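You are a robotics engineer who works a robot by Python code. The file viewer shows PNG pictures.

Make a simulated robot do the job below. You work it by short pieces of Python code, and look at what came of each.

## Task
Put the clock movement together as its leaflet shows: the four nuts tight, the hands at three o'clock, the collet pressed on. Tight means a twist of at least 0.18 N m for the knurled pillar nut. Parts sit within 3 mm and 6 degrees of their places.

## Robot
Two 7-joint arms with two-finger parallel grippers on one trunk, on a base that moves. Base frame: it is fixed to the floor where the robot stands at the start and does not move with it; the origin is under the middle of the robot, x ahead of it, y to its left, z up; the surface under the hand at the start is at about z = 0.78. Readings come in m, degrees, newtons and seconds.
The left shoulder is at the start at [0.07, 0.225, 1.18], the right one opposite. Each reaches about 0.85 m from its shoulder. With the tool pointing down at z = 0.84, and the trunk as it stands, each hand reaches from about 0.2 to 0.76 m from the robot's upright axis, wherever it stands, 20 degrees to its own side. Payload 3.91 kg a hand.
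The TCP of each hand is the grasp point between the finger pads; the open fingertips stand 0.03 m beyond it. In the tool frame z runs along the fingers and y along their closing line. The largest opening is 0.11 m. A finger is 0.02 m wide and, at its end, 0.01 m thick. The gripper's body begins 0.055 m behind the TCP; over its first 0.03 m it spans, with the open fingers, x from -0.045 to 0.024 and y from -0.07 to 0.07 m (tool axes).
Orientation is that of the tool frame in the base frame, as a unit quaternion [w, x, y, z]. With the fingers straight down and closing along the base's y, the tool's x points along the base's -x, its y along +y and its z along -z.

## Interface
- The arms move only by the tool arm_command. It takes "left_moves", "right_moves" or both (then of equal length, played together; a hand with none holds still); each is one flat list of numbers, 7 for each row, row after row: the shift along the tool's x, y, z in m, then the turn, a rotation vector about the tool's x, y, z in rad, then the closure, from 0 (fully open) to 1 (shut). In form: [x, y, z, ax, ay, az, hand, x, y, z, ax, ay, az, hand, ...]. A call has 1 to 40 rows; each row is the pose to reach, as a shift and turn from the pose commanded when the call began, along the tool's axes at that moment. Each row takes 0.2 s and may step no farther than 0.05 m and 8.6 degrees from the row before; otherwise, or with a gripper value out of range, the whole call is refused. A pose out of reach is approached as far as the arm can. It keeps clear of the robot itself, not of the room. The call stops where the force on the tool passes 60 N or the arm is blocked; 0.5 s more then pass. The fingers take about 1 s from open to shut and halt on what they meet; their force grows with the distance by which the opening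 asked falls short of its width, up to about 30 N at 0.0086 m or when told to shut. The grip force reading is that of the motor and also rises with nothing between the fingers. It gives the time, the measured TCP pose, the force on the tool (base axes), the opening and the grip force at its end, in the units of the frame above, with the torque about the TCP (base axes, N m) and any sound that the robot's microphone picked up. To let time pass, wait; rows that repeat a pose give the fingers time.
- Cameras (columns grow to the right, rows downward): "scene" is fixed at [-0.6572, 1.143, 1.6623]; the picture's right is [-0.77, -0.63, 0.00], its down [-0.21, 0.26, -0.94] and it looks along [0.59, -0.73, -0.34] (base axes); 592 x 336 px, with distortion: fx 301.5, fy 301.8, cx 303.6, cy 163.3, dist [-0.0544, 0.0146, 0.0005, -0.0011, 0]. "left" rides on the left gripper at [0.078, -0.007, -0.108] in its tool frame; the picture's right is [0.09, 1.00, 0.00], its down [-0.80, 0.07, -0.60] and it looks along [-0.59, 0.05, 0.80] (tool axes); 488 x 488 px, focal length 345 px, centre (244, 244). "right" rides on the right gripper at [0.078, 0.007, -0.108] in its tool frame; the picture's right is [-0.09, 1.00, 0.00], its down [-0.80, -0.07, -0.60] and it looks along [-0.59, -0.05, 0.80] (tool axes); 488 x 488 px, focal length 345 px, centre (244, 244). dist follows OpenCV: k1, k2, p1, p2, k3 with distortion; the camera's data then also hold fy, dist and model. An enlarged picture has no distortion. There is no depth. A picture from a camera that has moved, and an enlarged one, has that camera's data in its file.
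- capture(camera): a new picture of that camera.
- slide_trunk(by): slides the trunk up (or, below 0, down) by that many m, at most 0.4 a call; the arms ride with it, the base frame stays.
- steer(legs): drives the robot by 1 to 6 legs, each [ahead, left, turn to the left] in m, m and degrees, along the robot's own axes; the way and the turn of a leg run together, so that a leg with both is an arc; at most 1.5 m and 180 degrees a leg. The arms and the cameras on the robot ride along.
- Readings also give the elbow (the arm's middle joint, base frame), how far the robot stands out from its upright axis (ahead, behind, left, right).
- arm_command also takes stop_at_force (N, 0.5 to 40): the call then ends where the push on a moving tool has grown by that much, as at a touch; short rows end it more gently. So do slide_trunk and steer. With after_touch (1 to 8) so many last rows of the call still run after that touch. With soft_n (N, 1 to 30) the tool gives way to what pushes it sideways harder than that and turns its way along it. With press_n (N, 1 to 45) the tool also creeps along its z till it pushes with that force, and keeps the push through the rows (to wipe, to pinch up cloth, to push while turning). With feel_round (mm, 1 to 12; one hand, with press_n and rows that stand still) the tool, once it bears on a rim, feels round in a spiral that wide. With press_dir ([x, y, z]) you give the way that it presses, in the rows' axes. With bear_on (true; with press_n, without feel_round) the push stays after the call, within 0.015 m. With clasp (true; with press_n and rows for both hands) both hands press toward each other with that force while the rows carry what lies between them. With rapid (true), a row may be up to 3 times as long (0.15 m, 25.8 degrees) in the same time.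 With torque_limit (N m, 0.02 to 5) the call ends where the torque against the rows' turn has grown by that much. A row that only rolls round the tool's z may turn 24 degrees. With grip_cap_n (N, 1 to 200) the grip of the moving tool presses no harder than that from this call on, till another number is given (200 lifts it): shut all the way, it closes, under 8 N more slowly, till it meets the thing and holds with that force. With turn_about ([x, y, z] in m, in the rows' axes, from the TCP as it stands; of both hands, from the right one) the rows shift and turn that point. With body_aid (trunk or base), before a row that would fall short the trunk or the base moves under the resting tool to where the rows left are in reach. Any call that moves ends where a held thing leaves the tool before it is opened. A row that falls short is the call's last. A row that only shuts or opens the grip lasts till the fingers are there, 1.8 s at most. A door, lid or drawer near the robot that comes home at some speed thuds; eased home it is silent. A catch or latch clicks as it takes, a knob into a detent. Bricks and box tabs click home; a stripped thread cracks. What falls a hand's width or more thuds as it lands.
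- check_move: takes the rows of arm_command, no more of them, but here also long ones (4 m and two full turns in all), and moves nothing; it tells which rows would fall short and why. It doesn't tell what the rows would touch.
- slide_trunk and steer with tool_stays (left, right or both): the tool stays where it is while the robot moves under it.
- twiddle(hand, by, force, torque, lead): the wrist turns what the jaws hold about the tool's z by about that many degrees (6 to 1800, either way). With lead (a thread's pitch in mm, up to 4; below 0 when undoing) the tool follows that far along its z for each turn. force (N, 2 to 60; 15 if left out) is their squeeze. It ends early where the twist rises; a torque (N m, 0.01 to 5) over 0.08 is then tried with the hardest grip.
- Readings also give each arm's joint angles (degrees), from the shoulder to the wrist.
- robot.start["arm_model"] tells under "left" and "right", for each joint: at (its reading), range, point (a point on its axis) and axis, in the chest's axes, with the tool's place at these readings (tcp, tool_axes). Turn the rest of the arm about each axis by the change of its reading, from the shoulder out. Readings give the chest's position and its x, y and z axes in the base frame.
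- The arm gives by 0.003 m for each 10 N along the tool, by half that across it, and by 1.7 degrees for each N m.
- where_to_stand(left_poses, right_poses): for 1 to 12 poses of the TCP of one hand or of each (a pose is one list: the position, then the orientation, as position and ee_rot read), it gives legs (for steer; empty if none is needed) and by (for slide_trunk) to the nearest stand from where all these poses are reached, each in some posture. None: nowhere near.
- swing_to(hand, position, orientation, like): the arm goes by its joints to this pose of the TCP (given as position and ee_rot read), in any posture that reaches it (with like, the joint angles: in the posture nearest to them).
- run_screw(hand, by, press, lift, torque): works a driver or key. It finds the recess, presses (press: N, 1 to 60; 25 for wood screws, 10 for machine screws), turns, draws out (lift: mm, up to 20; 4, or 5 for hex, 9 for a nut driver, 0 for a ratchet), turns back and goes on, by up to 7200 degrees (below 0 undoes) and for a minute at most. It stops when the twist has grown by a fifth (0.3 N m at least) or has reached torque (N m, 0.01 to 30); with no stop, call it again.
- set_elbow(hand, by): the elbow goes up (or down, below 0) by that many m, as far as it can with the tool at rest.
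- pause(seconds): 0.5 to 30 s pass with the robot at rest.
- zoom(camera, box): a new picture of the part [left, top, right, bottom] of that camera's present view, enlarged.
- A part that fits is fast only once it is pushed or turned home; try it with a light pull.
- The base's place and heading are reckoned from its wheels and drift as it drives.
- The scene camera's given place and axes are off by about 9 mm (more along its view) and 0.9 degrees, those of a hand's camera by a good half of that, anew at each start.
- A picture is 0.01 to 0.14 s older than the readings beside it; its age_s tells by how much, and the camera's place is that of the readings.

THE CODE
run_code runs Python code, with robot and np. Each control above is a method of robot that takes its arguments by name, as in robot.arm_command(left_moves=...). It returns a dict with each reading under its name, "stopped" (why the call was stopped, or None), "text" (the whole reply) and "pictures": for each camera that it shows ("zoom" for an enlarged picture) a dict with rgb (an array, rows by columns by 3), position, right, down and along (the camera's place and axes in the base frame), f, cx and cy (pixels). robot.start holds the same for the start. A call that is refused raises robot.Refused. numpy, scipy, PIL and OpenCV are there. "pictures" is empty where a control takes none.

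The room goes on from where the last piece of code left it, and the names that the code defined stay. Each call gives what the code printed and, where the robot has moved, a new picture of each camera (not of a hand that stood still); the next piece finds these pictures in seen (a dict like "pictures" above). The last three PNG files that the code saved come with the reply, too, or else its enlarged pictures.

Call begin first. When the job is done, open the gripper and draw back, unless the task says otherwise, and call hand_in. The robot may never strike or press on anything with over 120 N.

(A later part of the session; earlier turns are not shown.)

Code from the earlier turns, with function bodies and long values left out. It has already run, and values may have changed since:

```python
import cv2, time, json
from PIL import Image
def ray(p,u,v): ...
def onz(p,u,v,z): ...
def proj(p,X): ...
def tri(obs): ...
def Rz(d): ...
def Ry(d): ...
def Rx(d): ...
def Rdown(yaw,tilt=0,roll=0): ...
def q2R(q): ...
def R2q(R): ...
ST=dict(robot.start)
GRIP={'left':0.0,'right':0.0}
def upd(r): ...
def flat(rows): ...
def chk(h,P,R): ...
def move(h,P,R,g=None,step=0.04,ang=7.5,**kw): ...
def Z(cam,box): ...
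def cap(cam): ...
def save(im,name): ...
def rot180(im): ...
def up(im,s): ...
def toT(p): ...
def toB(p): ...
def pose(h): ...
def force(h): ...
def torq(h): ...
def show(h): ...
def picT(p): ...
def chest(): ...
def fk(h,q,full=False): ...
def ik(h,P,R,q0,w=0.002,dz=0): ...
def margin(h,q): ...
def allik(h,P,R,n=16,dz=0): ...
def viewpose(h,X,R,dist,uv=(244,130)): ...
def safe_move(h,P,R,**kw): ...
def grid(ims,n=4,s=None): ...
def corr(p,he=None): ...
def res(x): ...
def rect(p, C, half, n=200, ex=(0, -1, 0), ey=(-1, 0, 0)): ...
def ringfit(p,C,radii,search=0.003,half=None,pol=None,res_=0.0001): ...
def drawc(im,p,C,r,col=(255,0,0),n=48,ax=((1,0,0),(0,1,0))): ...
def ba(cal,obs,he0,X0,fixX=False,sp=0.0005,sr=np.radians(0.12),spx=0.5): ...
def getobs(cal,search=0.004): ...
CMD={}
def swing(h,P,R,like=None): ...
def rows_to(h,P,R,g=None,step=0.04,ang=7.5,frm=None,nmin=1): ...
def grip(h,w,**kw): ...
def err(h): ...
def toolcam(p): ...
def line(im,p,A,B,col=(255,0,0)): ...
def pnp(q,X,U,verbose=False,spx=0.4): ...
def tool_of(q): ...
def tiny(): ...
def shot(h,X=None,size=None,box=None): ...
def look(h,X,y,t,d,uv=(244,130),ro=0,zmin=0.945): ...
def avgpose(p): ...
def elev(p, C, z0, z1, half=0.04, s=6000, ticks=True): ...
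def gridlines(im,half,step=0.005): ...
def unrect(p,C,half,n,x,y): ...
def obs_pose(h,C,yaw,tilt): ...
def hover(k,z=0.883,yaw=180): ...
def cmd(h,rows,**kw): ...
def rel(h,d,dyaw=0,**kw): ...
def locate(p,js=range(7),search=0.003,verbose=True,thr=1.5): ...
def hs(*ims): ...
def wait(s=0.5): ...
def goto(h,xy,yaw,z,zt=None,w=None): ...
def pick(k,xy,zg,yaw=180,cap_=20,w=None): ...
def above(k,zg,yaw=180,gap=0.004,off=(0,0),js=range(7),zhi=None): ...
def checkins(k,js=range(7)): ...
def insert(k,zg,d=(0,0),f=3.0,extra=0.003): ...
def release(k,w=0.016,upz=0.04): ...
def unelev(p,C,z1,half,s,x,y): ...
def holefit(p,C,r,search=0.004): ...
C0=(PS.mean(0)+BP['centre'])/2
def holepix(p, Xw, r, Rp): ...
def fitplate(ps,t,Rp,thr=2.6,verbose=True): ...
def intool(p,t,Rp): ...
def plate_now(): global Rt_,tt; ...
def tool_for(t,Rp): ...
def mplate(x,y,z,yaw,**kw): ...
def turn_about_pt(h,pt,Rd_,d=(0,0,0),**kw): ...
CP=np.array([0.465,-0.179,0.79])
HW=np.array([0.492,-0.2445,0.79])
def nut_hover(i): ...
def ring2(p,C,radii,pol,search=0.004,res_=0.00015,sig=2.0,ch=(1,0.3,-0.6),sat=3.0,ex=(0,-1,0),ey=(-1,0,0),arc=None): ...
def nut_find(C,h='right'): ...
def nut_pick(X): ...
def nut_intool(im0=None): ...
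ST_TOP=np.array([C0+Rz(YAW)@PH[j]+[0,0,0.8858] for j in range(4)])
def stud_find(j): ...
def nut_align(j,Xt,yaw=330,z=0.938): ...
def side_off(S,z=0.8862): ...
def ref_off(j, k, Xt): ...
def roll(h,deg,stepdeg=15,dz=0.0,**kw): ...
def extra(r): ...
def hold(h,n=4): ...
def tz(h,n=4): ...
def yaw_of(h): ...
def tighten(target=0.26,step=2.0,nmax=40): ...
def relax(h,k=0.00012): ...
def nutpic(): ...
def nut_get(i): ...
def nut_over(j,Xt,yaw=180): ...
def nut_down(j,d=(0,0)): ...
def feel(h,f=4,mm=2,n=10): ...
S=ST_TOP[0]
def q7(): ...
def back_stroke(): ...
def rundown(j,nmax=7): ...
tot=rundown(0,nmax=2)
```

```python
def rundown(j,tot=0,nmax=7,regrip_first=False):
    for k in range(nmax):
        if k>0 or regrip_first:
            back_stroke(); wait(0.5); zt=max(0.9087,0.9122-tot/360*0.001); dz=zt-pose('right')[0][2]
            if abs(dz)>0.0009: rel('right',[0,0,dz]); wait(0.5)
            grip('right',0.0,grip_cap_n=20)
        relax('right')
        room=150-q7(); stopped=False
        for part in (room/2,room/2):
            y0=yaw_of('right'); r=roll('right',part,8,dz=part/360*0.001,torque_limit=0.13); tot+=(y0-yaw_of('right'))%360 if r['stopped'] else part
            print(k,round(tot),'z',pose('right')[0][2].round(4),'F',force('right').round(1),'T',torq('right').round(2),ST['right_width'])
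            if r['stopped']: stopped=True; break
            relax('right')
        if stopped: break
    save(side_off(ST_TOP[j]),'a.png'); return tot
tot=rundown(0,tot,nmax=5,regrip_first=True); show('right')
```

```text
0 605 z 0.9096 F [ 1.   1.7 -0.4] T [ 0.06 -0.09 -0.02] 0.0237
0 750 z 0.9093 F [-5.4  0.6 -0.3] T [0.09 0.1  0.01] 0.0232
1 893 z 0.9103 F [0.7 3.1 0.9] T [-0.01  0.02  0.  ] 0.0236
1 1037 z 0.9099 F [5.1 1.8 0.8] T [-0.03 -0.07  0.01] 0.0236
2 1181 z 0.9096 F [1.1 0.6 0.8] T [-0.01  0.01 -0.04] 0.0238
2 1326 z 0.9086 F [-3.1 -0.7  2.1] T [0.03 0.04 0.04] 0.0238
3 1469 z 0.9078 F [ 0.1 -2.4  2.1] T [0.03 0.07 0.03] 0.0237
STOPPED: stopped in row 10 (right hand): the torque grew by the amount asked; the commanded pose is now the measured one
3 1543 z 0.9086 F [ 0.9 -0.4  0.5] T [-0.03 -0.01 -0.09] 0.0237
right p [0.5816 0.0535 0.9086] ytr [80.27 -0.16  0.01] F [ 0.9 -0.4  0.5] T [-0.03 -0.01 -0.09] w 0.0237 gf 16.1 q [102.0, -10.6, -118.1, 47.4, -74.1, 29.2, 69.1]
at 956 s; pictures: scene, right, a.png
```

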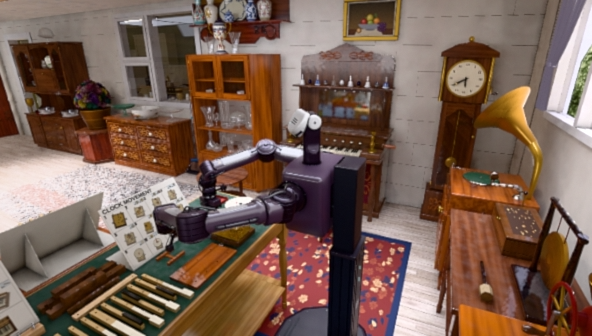

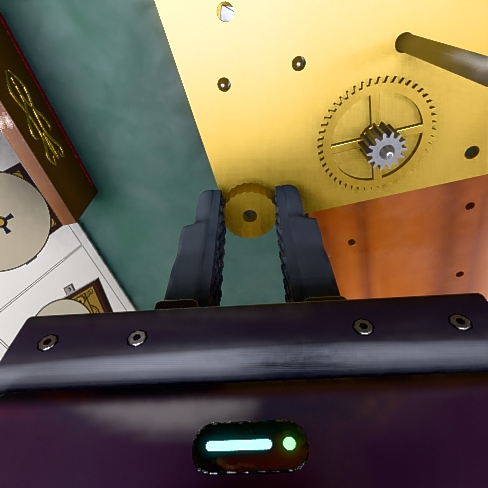

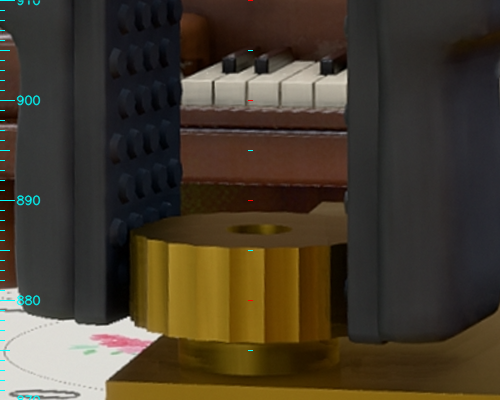

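```python
def knurl():
    p=nutpic(); t=toolcam(p); C,sc=ring2(t,np.array([-0.0012,0,0.0195]),[0.0126],[-1],0.003,ex=(0,1,0),ey=(-1,0,0))
    th=np.radians(np.r_[np.arange(-52.5,52.5,0.5)]); v=0
    for r_ in (0.0122,0.0125,0.0128):
        X=C+r_*np.c_[np.cos(th),np.sin(th),0*th]; uv=(proj(t,X)-.5).astype(np.float32)
        g=cv2.remap(p['rgb'].astype(np.float32),uv[None,:,0],uv[None,:,1],cv2.INTER_LINEAR)[0].sum(1); g=g-np.polyval(np.polyfit(th,g,3),th); v=v+(g*np.exp(24j*th)).mean()
    return np.degrees(np.angle(v))/24,abs(v),p
def final_tight(target=0.29,nmax=14,stepdeg=6):
    grip('right',0.033); roll('right',-(q7()+60),20); wait(0.5)
    z=pose('right')[0][2]
    if z<0.908: rel('right',[0,0,0.0088-(z-0.9)])
    grip('right',0.0,grip_cap_n=200); wait(0.5); relax('right')
    ph,a,p=knurl(); tot=0; hits=0; ps=[p]
    for k in range(nmax):
        r=roll('right',stepdeg,1.5); T=torq('right')[2]; F=force('right'); ph2,a,p=knurl(); ps.append(p)
        slip=-((ph2-ph+7.5+3)%15-7.5-3); ph=ph2; tot+=stepdeg-slip
        print(k,'T',T,'slip',round(slip,1),'nut turned',round(tot,1),'amp',round(a),'F',F.round(1),'w',ST['right_width'])
        hits+=T>=target
        if hits>=2 or r['stopped']: break
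        if np.linalg.norm(F[:2])>4: relax('right')
    save(hs(*[rect(toolcam(p),[-0.001,0,0.02],0.018,350,ex=(0,1,0),ey=(-1,0,0)) for p in ps[-4:]]),'a.png')
final_tight()
```

```text
0 T 0.14 slip 9.8 nut turned -3.8 amp 6 F [1.1 0.2 1.7] w 0.0238
1 T 0.1 slip 7.9 nut turned -5.8 amp 8 F [ 1.   0.3 -1.7] w 0.0238
2 T 0.16 slip 1.9 nut turned -1.7 amp 11 F [ 0.4 -0.  -0.2] w 0.0238
3 T 0.2 slip -4.1 nut turned 8.4 amp 125 F [-0.5  0.5  0.9] w 0.0238
4 T 0.21 slip -0.2 nut turned 14.6 amp 135 F [-0.1 -0.2 -2.2] w 0.0238
5 T 0.22 slip 0.1 nut turned 20.5 amp 100 F [1.5 1.5 0.3] w 0.0238
6 T 0.26 slip 0.1 nut turned 26.4 amp 105 F [ 2.3  1.7 -0.3] w 0.0238
7 T 0.3 slip 0.9 nut turned 31.5 amp 86 F [ 0.7  2.6 -0.5] w 0.0238
8 T 0.3 slip -0.7 nut turned 38.3 amp 86 F [ 0.7  2.3 -0.3] w 0.0238
at 972 s; pictures: scene, right, a.png
```

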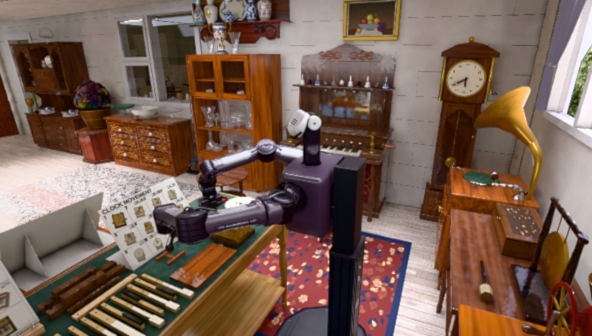

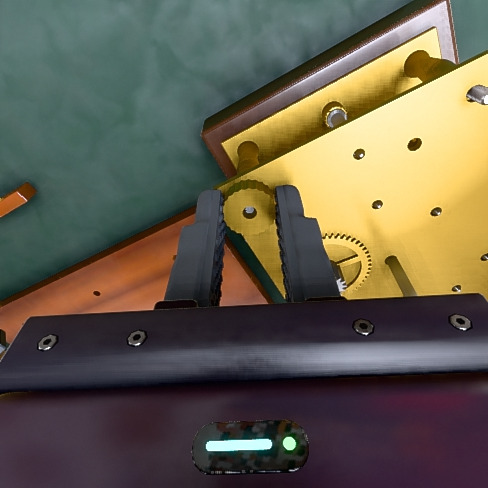

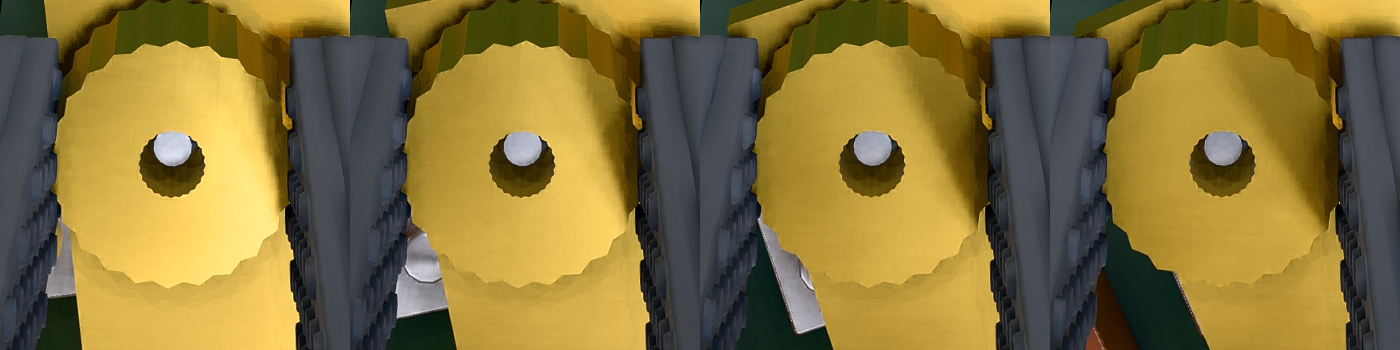

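```python
def nut_leave():
    grip('right',0.036); wait(0.5); rel('right',[0,0,0.03],step=0.008,stop_at_force=4); P,R=CMD['right']
    move('right',[P[0],P[1],0.985],R,step=0.02); move('right',[0.50,-0.12,0.99],Rdown(150),step=0.03); swing('right',[0.45,-0.2,0.99],Rdown(90))
nut_leave()
Xt=nut_get(2)
nut_over(1,Xt)
```

```text
nut [ 0.4122 -0.247   0.7945] [2.25 1.05 0.  ] 2.88
in tool [ 1.05  0.3  20.  ] 2.87
in tool [-0.15 -0.15 20.  ] 2.87
in tool [-1.05  0.45 20.  ] 2.88
right p [ 0.4113 -0.2473  0.8141] ytr [89.86 -0.07  0.09] F [-1.  -0.9  0.3] T [ 0.01 -0.01 -0.03] w 0.0249 gf 18.0 q [103.7, 56.1, -125.6, 113.7, -64.1, -2.0, 54.7]
in tool [-0.6 -0.6 20. ] 2.02
stud [ 0.5826 -0.0494  0.8858] offset [ 0.34 -1.35  0.  ] 2.99
right p [ 0.5821 -0.0499  0.9212] ytr [-179.71   -0.34    0.05] F [ 0.5 -0.7 -0.7] T [ 0.01 -0.   -0.03] w 0.0249 gf 17.7 q [114.1, 5.5, -130.7, 71.3, -59.3, 34.3, -23.2]
at 1010 s; pictures: scene, right, c.png, a.png
```

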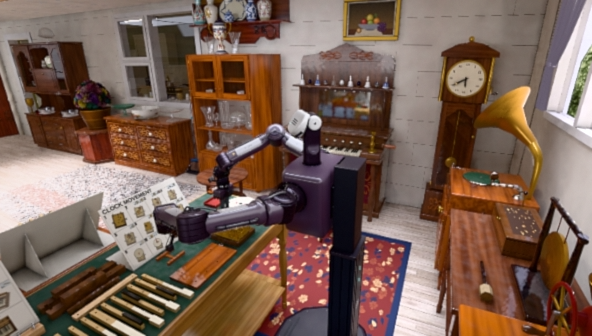

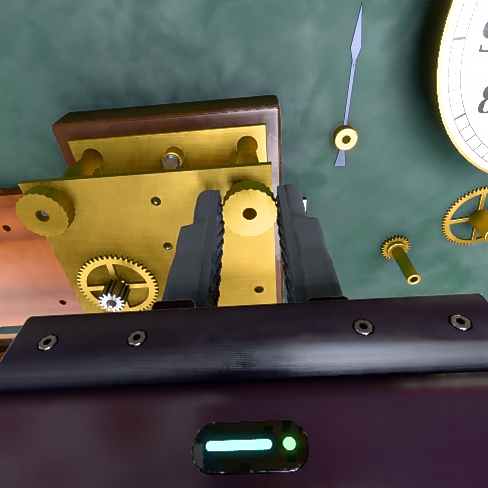

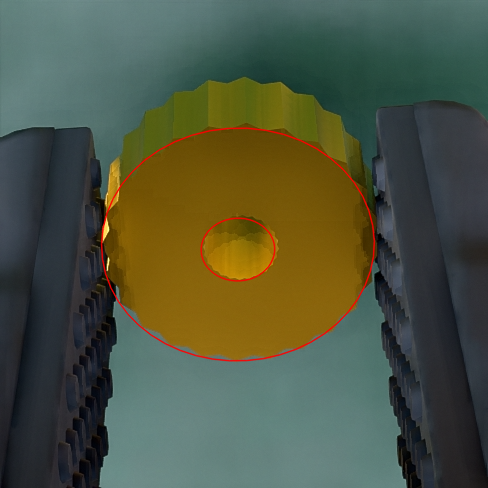

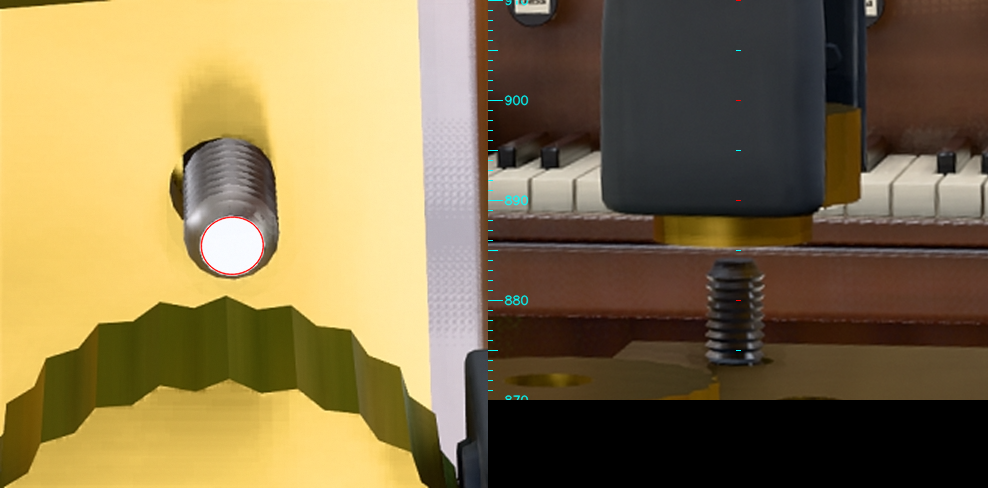

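```python
ok=nut_down(1,(-0.0002,0))
if not ok:
    r=feel('right'); save(side_off(ST_TOP[1]),'a.png')
```

```text
STOPPED: stopped in row 18 (right hand): the force on the tool changed by as much as was asked; the commanded pose now lies on the row's line, as far along as the tool g
right p [ 0.5815 -0.05    0.9122] ytr [-179.71   -0.34    0.05] F [ 1.8  0.6 -3. ] T [-0.   -0.04 -0.01] w 0.0248 gf 17.6 q [111.2, 6.8, -126.7, 70.2, -63.2, 30.8, -25.8]
[ 0.5815 -0.0506  0.9122]
at 1016 s; pictures: scene, right, a.png
```

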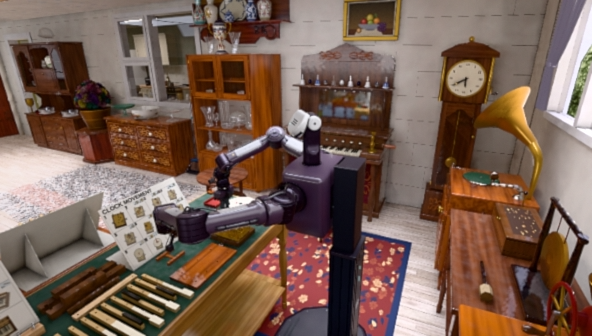

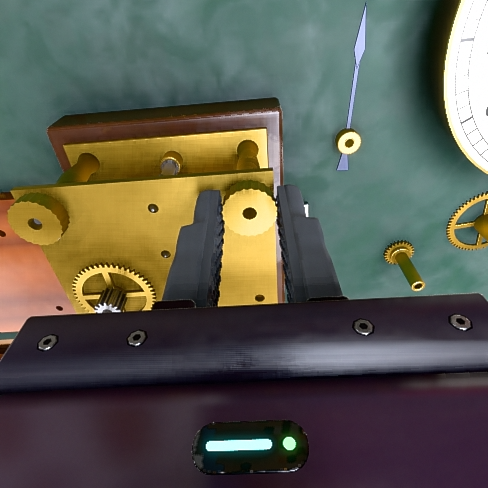

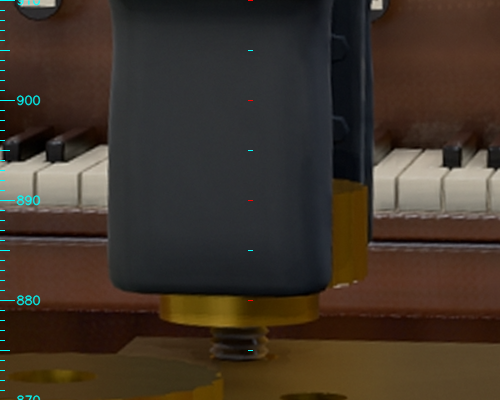

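```python
rel('right',[0,0,-0.0008]); 
tot=rundown(1,0,nmax=8); show('right'); save(np.array(Image.open('a.png')),'b.png')
if 1100<tot<1900: final_tight()
```

```text
0 88 z 0.9118 F [ 0.   3.2 -0.1] T [ 0.04 -0.01  0.05] 0.0248
0 176 z 0.9116 F [ 2.5  3.4 -0.4] T [ 0.01 -0.01  0.01] 0.0248
1 322 z 0.9109 F [ 1.2  1.2 -0.2] T [ 0.06 -0.12  0.05] 0.0234
1 467 z 0.9106 F [-3.7 -2.6  0.7] T [0.02 0.1  0.02] 0.0234
2 612 z 0.9103 F [1.7 0.5 0.4] T [-0.   -0.04  0.07] 0.0248
2 757 z 0.91 F [-0.2 -0.1  0.6] T [ 0.04  0.01 -0.01] 0.0248
3 903 z 0.9087 F [0.6 2.  0.8] T [ 0.03  0.   -0.01] 0.0235
3 1048 z 0.9091 F [4.5 1.1 0.1] T [-0.08 -0.1   0.03] 0.0235
4 1193 z 0.9088 F [ 2.  -0.9 -0.5] T [ 0.01 -0.02  0.06] 0.0247
4 1338 z 0.9081 F [-1.9 -0.  -0.4] T [-0.01  0.02  0.01] 0.0247
STOPPED: stopped in row 16 (right hand): the torque grew by the amount asked; the commanded pose is now the measured one
5 1456 z 0.9071 F [ 1.7 -2.3 -0.2] T [-0.04 -0.01 -0.1 ] 0.0233
right p [ 0.5827 -0.0492  0.9071] ytr [179.25   0.04   0.34] F [ 1.7 -2.3 -0.2] T [-0.04 -0.01 -0.1 ] w 0.0233 gf 17.3 q [104.1, 8.8, -115.4, 65.3, -73.7, 22.5, -32.4]
0 T 0.14 slip -0.3 nut turned 6.3 amp 56 F [ 2.4 -2.2 -0.3] w 0.0247
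1 T 0.19 slip 0.5 nut turned 11.8 amp 56 F [ 0.7 -1.   0. ] w 0.0247
2 T 0.21 slip -0.5 nut turned 18.3 amp 20 F [-1.3 -2.   1.3] w 0.0247
3 T 0.19 slip 7.2 nut turned 17.1 amp 47 F [ 1.   0.8 -0.1] w 0.0247
4 T 0.11 slip 3.3 nut turned 19.8 amp 82 F [ 1.  -1.4  0.8] w 0.0248
5 T 0.1 slip 2.6 nut turned 23.2 amp 132 F [ 0.8 -0.7  0.9] w 0.0245
6 T -0.04 slip 6.2 nut turned 23.0 amp 113 F [ 2.2 -1.6 -0.4] w 0.024
7 T -0.08 slip 6.8 nut turned 22.1 amp 90 F [-0.2 -0.1 -0.6] w 0.0235
8 T 0.24 slip 4.7 nut turned 23.4 amp 80 F [-1.5 -1.7  0.5] w 0.023
9 T 0.18 slip -0.5 nut turned 29.9 amp 69 F [1.6 0.9 0.1] w 0.023
10 T 0.26 slip 0.2 nut turned 35.7 amp 59 F [2.  0.7 0.2] w 0.023
11 T 0.31 slip 0.3 nut turned 41.3 amp 56 F [ 1.7 -0.1  0. ] w 0.023
12 T 0.29 slip 0.7 nut turned 46.7 amp 58 F [3.4 0.6 0.1] w 0.023
at 1129 s; pictures: scene, right, b.png, a.png
```

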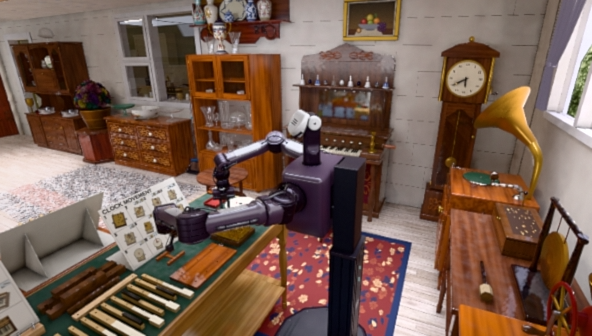

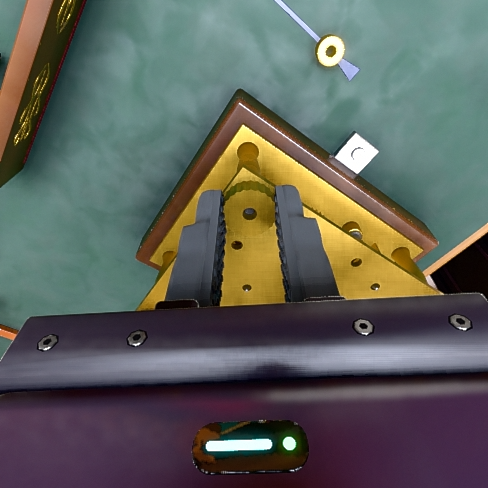

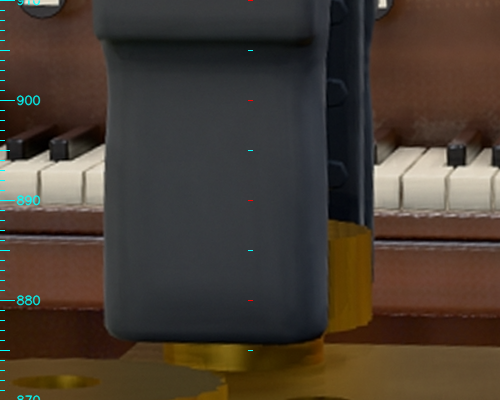

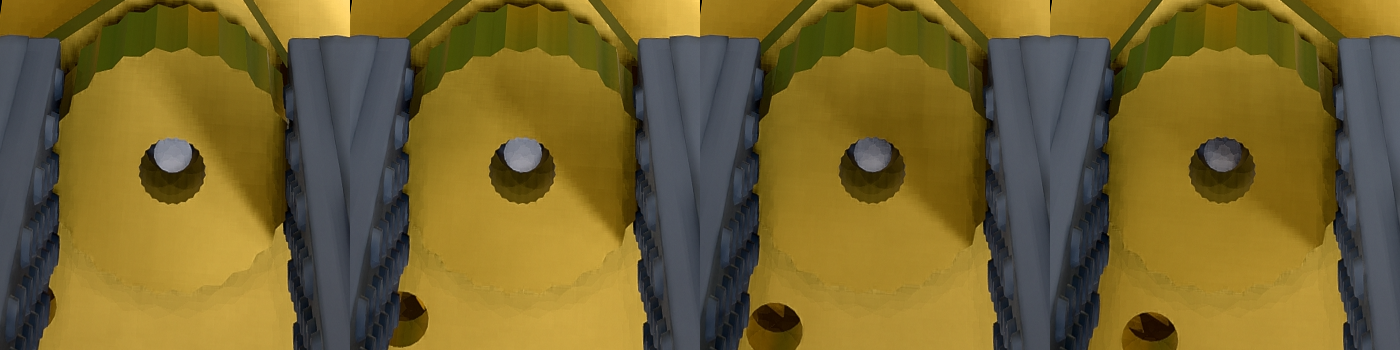

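```python
nut_leave()
Xt=nut_get(3)
nut_over(2,Xt)
```

```text
nut [ 0.4113 -0.3011  0.7945] [2.1 2.4 0. ] 2.88
in tool [ 1.8   1.05 20.  ] 2.88
in tool [-0.15 -0.6  20.  ] 2.88
in tool [-0.15 -0.6  20.  ] 2.88
right p [ 0.4112 -0.3035  0.8144] ytr [89.79 -0.07  0.09] F [-0.6  0.5  0.4] T [-0.01  0.05  0.01] w 0.0249 gf 17.0 q [106.3, 64.2, -128.1, 111.4, -65.3, -1.2, 44.6]
in tool [-1.65 -0.6  20.  ] 2.51
stud [0.4376 0.0533 0.8858] offset [0.61 0.08 0.  ] 2.99
right p [0.4392 0.0539 0.9206] ytr [-179.94   -0.16   -0.33] F [-0.7 -0.1 -0.8] T [-0.02 -0.03 -0.02] w 0.0245 gf 16.7 q [118.2, 2.0, -118.8, 96.1, -58.3, 24.8, 4.2]
at 1167 s; pictures: scene, right, c.png, a.png
```

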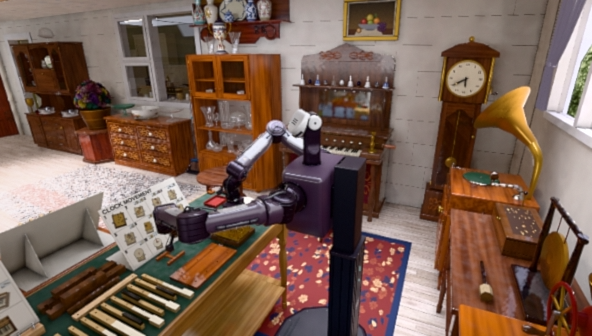

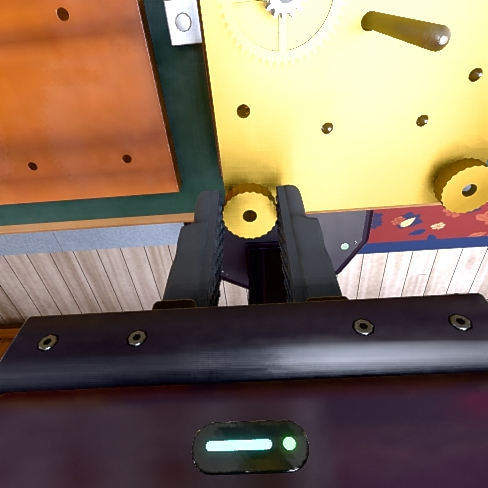

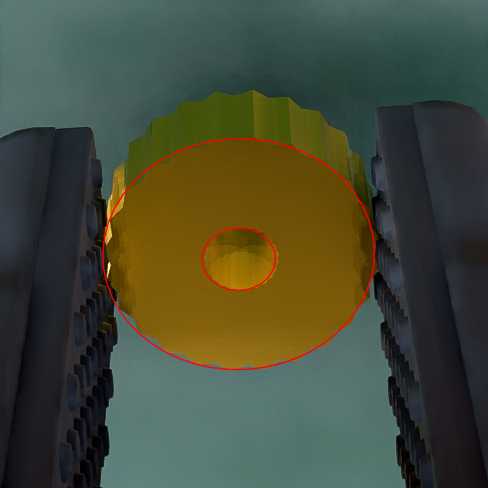

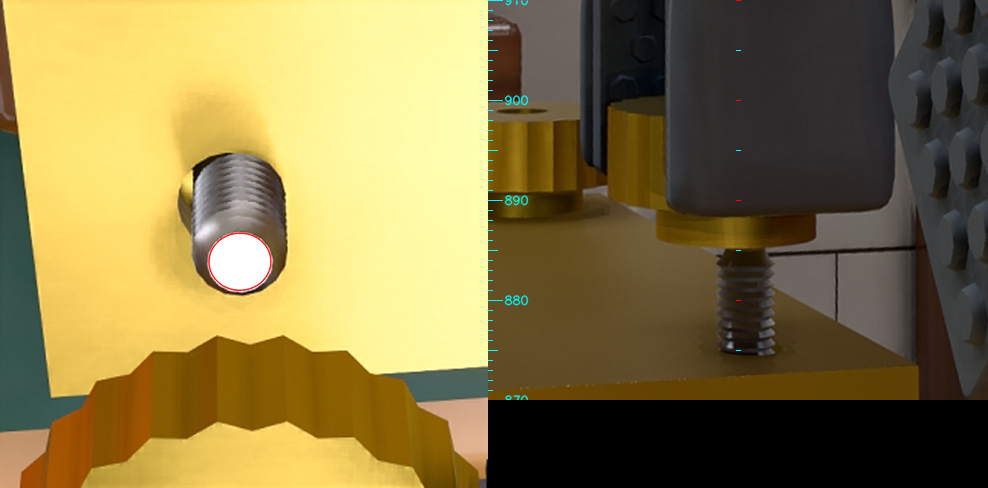

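```python
ok=nut_down(2,(-0.0008,0))
if not ok:
    r=feel('right'); save(side_off(ST_TOP[2]),'a.png')
```

```text
STOPPED: stopped in row 21 (right hand): the force on the tool changed by as much as was asked; the commanded pose now lies on the row's line, as far along as the tool g
right p [0.4368 0.0531 0.9132] ytr [-179.83    0.23   -0.03] F [-0.2 -2.1 -1.4] T [-0.1  -0.    0.02] w 0.0241 gf 17.2 q [117.4, 1.6, -119.1, 95.8, -58.3, 24.3, 4.1]
[0.4375 0.0533 0.9132]
at 1173 s; pictures: scene, right, a.png
```

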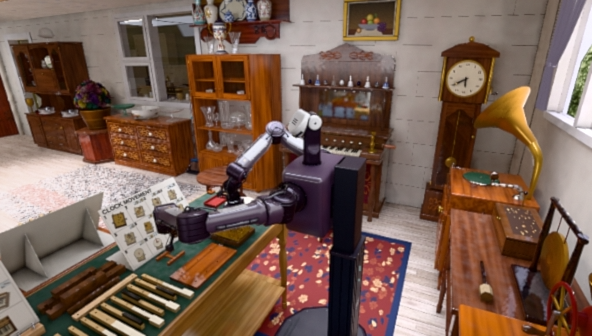

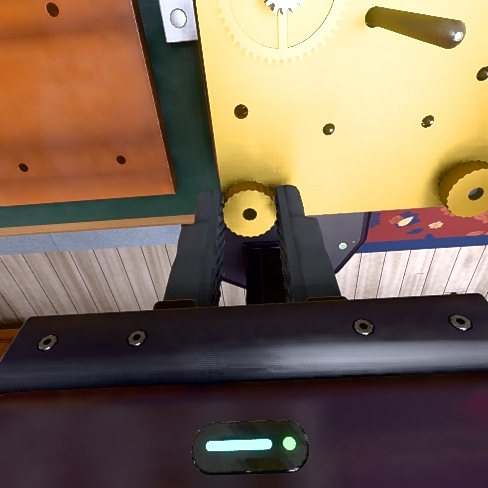

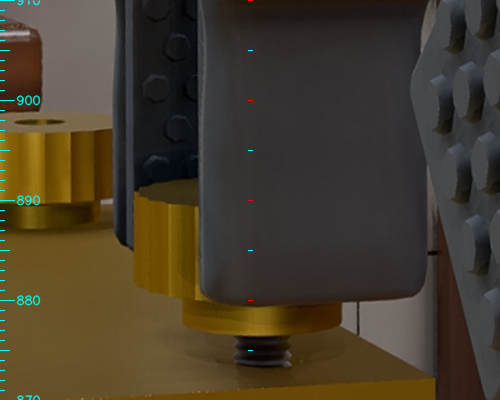

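```python
rel('right',[0,0,-0.0008]); 
tot=rundown(2,0,nmax=8); show('right'); save(np.array(Image.open('a.png')),'b.png')
if 1100<tot<1900: final_tight(nmax=20)
```

```text
0 73 z 0.9131 F [ 0.1 -2.   1.6] T [0.01 0.03 0.05] 0.0233
0 146 z 0.9128 F [-2.1 -3.3 -1.6] T [-0.02  0.01  0.02] 0.0233
1 289 z 0.9124 F [ 0.3 -0.8  1.9] T [-0.01 -0.06  0.02] 0.0248
1 431 z 0.912 F [-0.4  1.9  1.5] T [ 0.06 -0.01  0.05] 0.0248
2 573 z 0.9113 F [-0.1 -1.3  0.5] T [-0.04 -0.02 -0.01] 0.0238
2 716 z 0.9109 F [ 1.7 -1.7 -0.1] T [ 0.   -0.03  0.03] 0.0238
3 858 z 0.91 F [ 0.3 -0.4  1. ] T [-0.04 -0.02  0.03] 0.0235
3 1000 z 0.9096 F [-2.2 -0.  -0.5] T [-0.02  0.01  0.04] 0.0234
4 1143 z 0.9093 F [ 0.8 -0.6  0.5] T [-0.01 -0.03  0.01] 0.0234
4 1285 z 0.9091 F [-0.7  1.   1.5] T [0.08 0.04 0.01] 0.0234
5 1428 z 0.908 F [-0.   0.3 -1. ] T [ 0.02 -0.06  0.  ] 0.0235
STOPPED: stopped in row 8 (right hand): the torque grew by the amount asked; the commanded pose is now the measured one
5 1481 z 0.9079 F [ 2.2 -2.6 -0.2] T [-0.05 -0.08 -0.09] 0.0235
right p [0.4375 0.0524 0.9079] ytr [132.37  -0.36   0.01] F [ 2.2 -2.6 -0.2] T [-0.05 -0.08 -0.09] w 0.0235 gf 16.3 q [108.4, 4.6, -109.8, 93.6, -70.0, 16.7, 46.7]
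0 T 0.01 slip 4.8 nut turned 1.2 amp 84 F [ 2.3 -1.7  0.8] w 0.0245
1 T -0.09 slip 6.5 nut turned 0.7 amp 103 F [ 2.3 -1.4  1.1] w 0.0235
2 T 0.14 slip 3.5 nut turned 3.2 amp 29 F [2.7 0.6 1.7] w 0.0234
3 T 0.18 slip 1.2 nut turned 8.0 amp 100 F [2.1 0.3 0.5] w 0.0234
4 T 0.2 slip 0.2 nut turned 13.8 amp 117 F [ 2.4 -1.1  2.2] w 0.0234
5 T 0.22 slip 0.0 nut turned 19.8 amp 133 F [-1.1 -2.9  1.5] w 0.0234
6 T 0.21 slip 0.3 nut turned 25.6 amp 101 F [ 1.9 -0.5  1.5] w 0.0234
7 T 0.23 slip 0.2 nut turned 31.4 amp 115 F [ 1.4 -1.   0.7] w 0.0234
8 T 0.24 slip 0.1 nut turned 37.3 amp 101 F [ 1.1 -1.1  0.9] w 0.0234
9 T 0.26 slip 0.7 nut turned 42.5 amp 99 F [ 1.5 -1.7  1.4] w 0.0234
10 T 0.21 slip 0.5 nut turned 48.0 amp 78 F [ 1.8 -1.2 -0.2] w 0.0234
11 T 0.24 slip -0.2 nut turned 54.2 amp 63 F [2.3 2.4 2.2] w 0.0234
12 T 0.33 slip 0.2 nut turned 60.0 amp 54 F [0.  1.6 1.1] w 0.0234
13 T 0.31 slip 0.1 nut turned 65.9 amp 48 F [-1.1  3.9  0.7] w 0.0234
at 1291 s; pictures: scene, right, b.png, a.png
```

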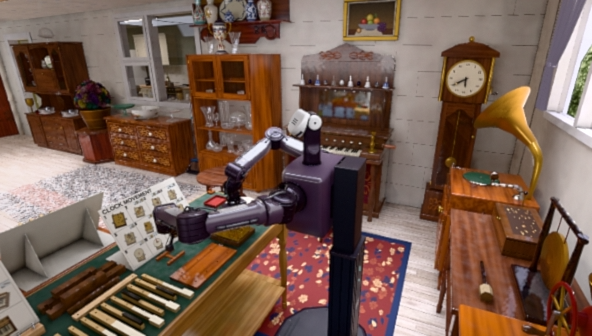

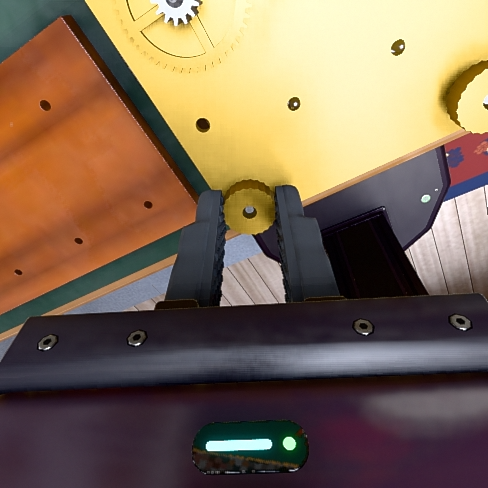

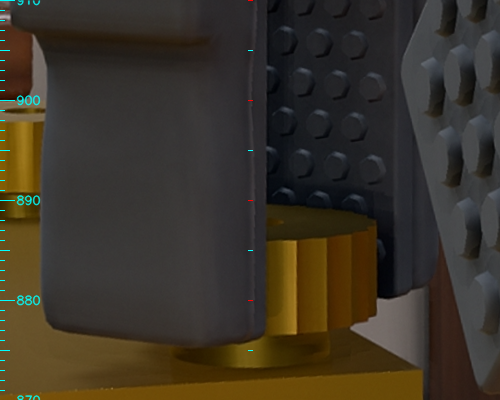

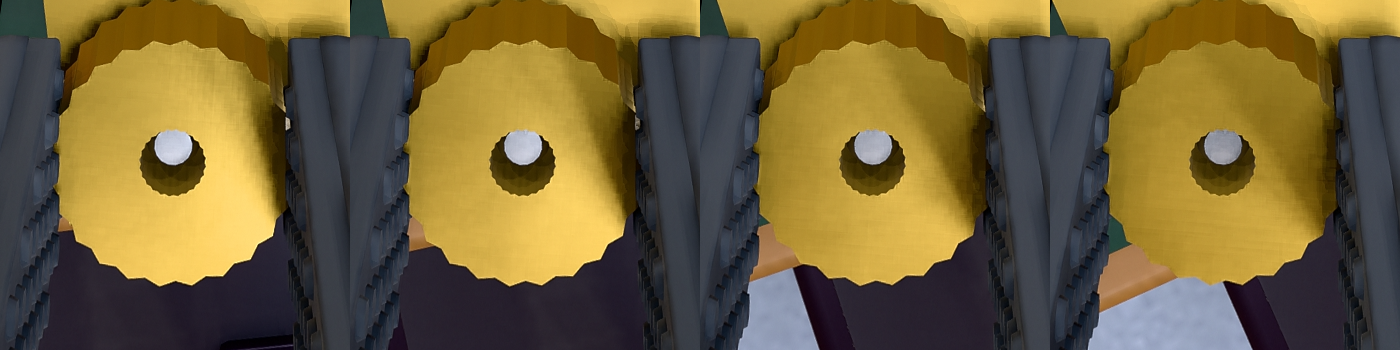

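```python
grip('right',0.036); wait(0.5); rel('right',[0,0,0.03],step=0.008,stop_at_force=4); P,R=CMD['right']
move('right',[P[0],P[1],0.985],R,step=0.02); move('right',[0.46,-0.12,0.99],Rdown(180),step=0.03); swing('right',[0.465,-0.18,0.97],Rdown(180))
def tube_find(C,ro,ri,size=0.04,h='right'):
    p=shot(h,C,size); X,sc=ring2(p,C,[ro,ri],[-1,1],0.004,res_=0.00008,sig=2,ch=(0.5,0.5,0.5)); print('tube',X,((X-C)*1000).round(2),round(sc,2))
    im=p['rgb'].copy(); drawc(im,p,X,ro); drawc(im,p,X,ri); return X,im,p
grip('right',0.024); move('right',[CP[0],CP[1],0.872],Rdown(180),step=0.015); wait(0.7)
X,im,p=tube_find(np.array([CP[0],CP[1],0.8265]),0.005,0.0034,0.05); save(hs(p['rgb'],im),'a.png')
```

```text
tube [ 0.464  -0.1775  0.8265] [-1.04  1.52  0.  ] 2.9
at 1301 s; pictures: scene, right, a.png
```

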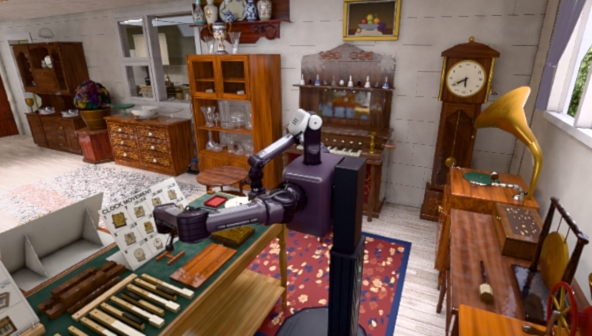

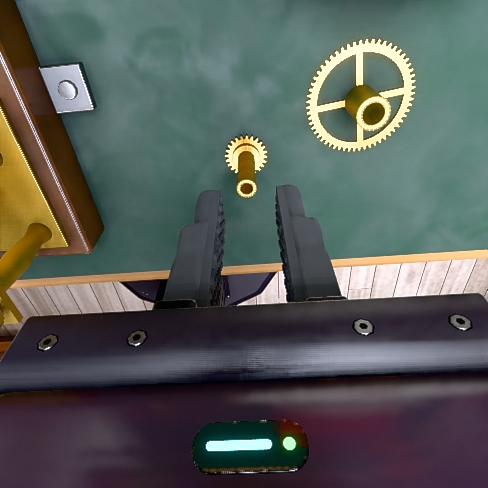

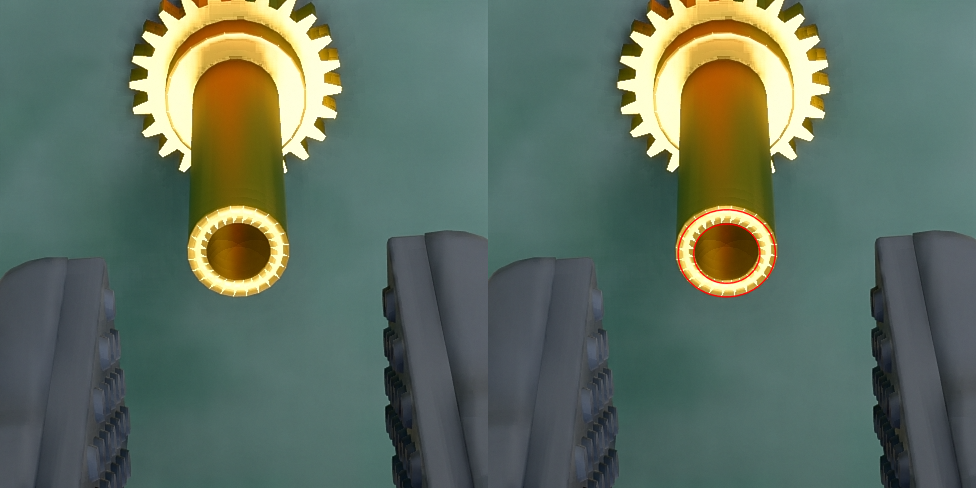

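```python
def rpick(xy,zg,yaw=180,cap_=18,lift=0.03):
    move('right',[xy[0],xy[1],CMD['right'][0][2]],Rdown(yaw)); 
    r=move('right',[xy[0],xy[1],zg],Rdown(yaw),step=0.004,stop_at_force=3); wait(0.7); show('right'); assert not r['stopped']
    P,R=pose('right'); p0=shot('right',P+R@[0,0,0.03],0.07)
    grip('right',0.0,grip_cap_n=cap_); wait(0.6); show('right')
    rel('right',[0,0,lift],step=0.005); wait(0.6); P,R=pose('right'); p1=shot('right',P+R@[0,0,0.03],0.07); show('right')
    save(hs(p0['rgb'],p1['rgb']),'c.png'); return p1
p1=rpick([X[0]+0.001,X[1]-0.0002],0.838)
AT=np.array([C0[0],C0[1],0.9358])
goto('right',AT,180,1.035,zt=1.035)
p=shot('right',AT+[0,0,0.03],0.07); im=p['rgb'].copy(); P,R=p['tool']
line(im,p,P,P+R@[0,0,0.11]); drawc(im,p,P+R@[0,0,0.055],0.013); drawc(im,p,AT,0.001,(0,255,0))
P,R=CMD['right']; move('right',[P[0],P[1],0.998],R,step=0.004,stop_at_force=2); wait(0.8); show('right')
q=shot('left',AT+[0,0,0.015],0.08); save(hs(im,elev(q,AT,0.92,0.985,0.025,s=9000)),'a.png')
```

```text
right p [ 0.4639 -0.1772  0.8387] ytr [-179.94    0.24    0.08] F [ 0.4 -0.4 -0.5] T [-0.01 -0.01  0.  ] w 0.0242 gf 0.1 q [107.8, 38.0, -126.9, 104.6, -61.0, 7.4, -26.0]
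right p [ 0.4632 -0.1771  0.8383] ytr [179.95  -0.24  -0.08] F [ 0.4 -0.   2.1] T [-0.02  0.03  0.02] w 0.0096 gf 17.5 q [107.8, 38.2, -126.9, 104.9, -60.9, 7.1, -25.9]
right p [ 0.4652 -0.1772  0.8681] ytr [179.95  -0.24  -0.08] F [ 0.6 -0.1 -0.6] T [ 0.02 -0.03  0.03] w 0.0096 gf 17.7 q [111.0, 39.3, -125.1, 106.5, -64.1, 9.6, -25.5]
right p [0.5088 0.0011 0.9983] ytr [179.95  -0.24  -0.08] F [ 0.3  0.  -0.8] T [-0.01  0.    0.03] w 0.0096 gf 17.7 q [121.8, 7.9, -117.0, 84.8, -69.7, 33.1, -14.4]
at 1318 s; pictures: scene, right, c.png, a.png
```

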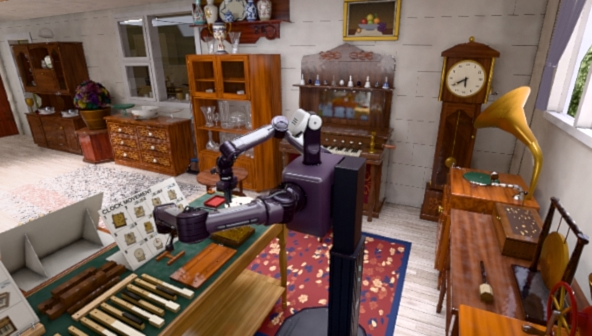

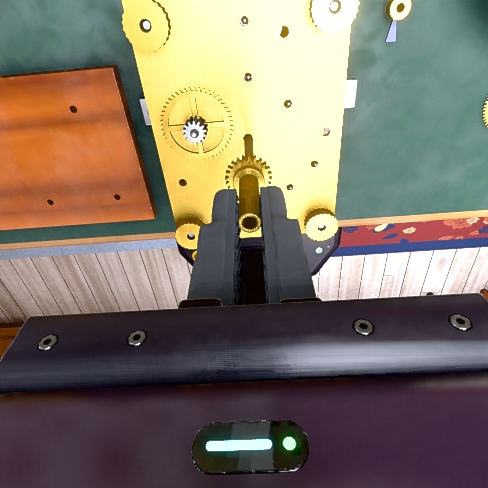

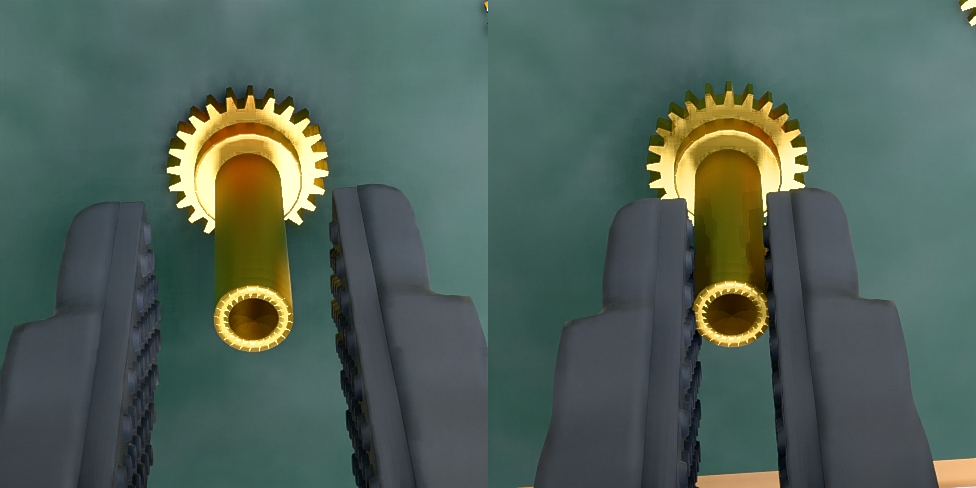

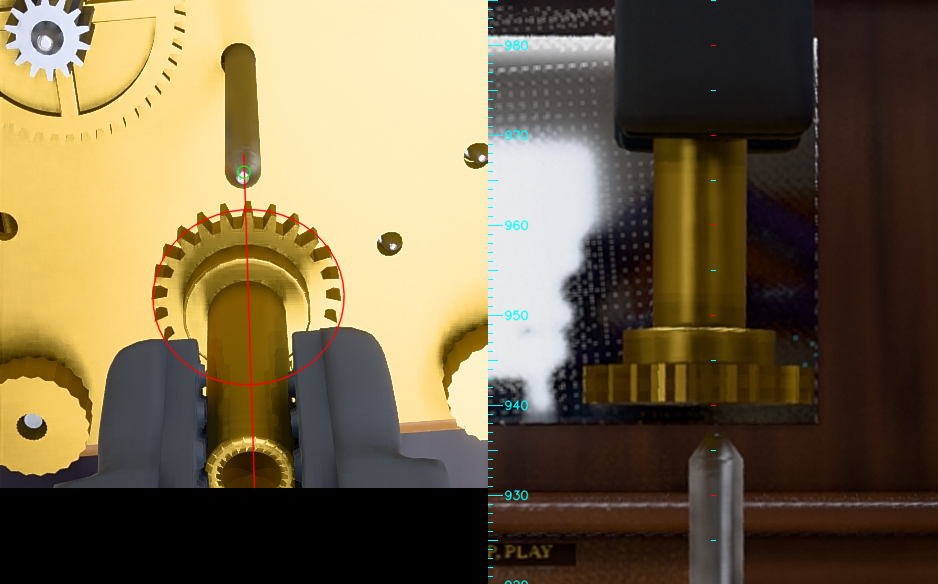

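```python
rel('right',[-0.0017,0,-0.002]); wait(0.9)
q=shot('left',AT+[0,0,0.005],0.06); e1=elev(q,AT,0.92,0.96,0.025,s=9000)
r=rel('right',[0,0,-0.012],step=0.001,stop_at_force=3); wait(0.5); show('right')
if not r['stopped']:
    r=rel('right',[0,0,-0.040],step=0.002,stop_at_force=4); wait(0.5); show('right')
if not r['stopped']:
    r=rel('right',[0,0,-0.015],step=0.001,stop_at_force=4); wait(0.7); show('right')
print('expected seat',0.838+0.0955)
q=shot('left',[AT[0],AT[1],0.90],0.09); save(hs(e1,elev(q,AT,0.865,0.945,0.035,s=7000)),'a.png')
```

```text
right p [0.5089 0.0013 0.9841] ytr [179.95  -0.24  -0.08] F [-0.7 -0.4 -0.1] T [-0.03  0.01  0.  ] w 0.0096 gf 17.6 q [121.2, 7.9, -118.4, 86.0, -67.5, 32.2, -12.9]
right p [0.5082 0.0018 0.9455] ytr [179.95  -0.24  -0.08] F [ 0.6 -0.7  0.3] T [ 0.01  0.02 -0.03] w 0.0096 gf 17.8 q [116.8, 7.5, -119.7, 86.1, -64.8, 27.9, -11.8]
STOPPED: stopped in row 16 (right hand): the force on the tool changed by as much as was asked; the commanded pose now lies on the row's line, as far along as the tool g
right p [0.5072 0.0012 0.9328] ytr [179.95  -0.24  -0.08] F [-0.3  0.8  0.2] T [0.01 0.01 0.01] w 0.0096 gf 17.5 q [115.5, 7.6, -120.1, 86.2, -64.0, 26.7, -11.6]
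expected seat 0.9335
at 1332 s; pictures: scene, right, a.png
```

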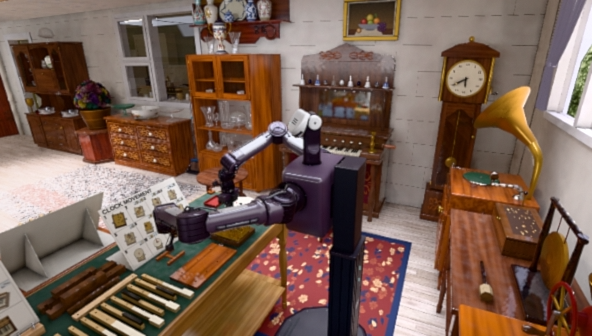

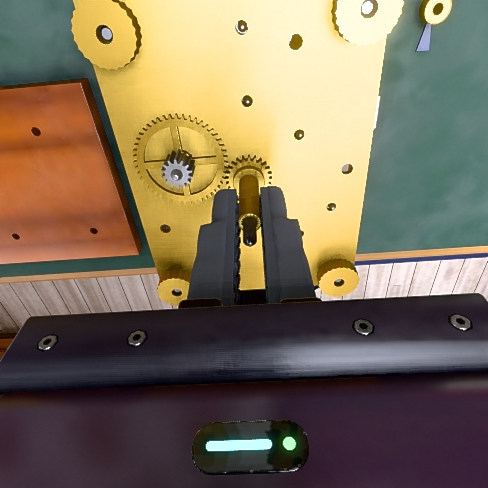

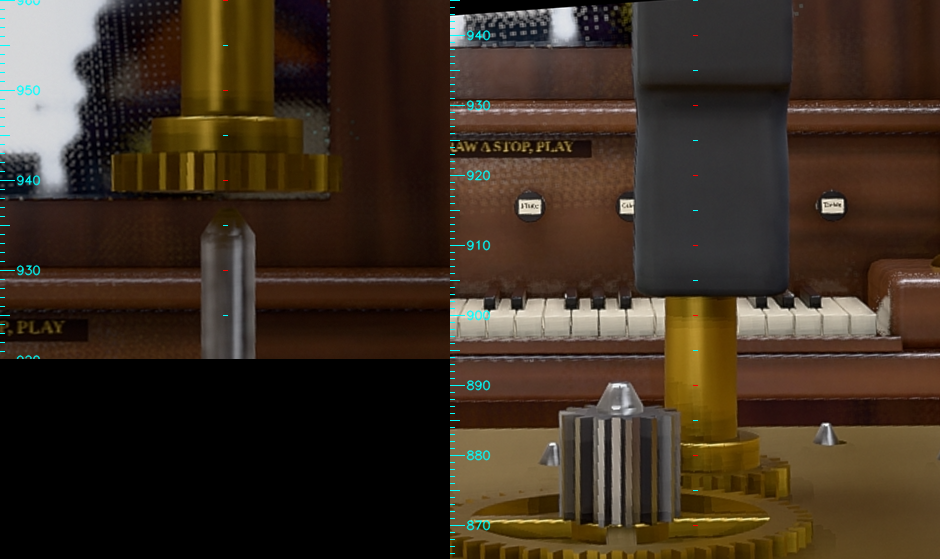

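```python
grip('right',0.022); wait(0.5); rel('right',[0,0,0.05],step=0.006,stop_at_force=3)
goto('right',HW,180,0.86,zt=0.985,w=0.032)
X,im,p=tube_find(np.array([HW[0],HW[1],0.809]),0.0083,0.0055,0.075); save(hs(im,gridlines(rect(p,[X[0],X[1],0.783],0.035,490),0.035)),'a.png')
```

```text
tube [ 0.4915 -0.2439  0.809 ] [-0.48  0.64  0.  ] 2.85
at 1343 s; pictures: scene, right, a.png
```

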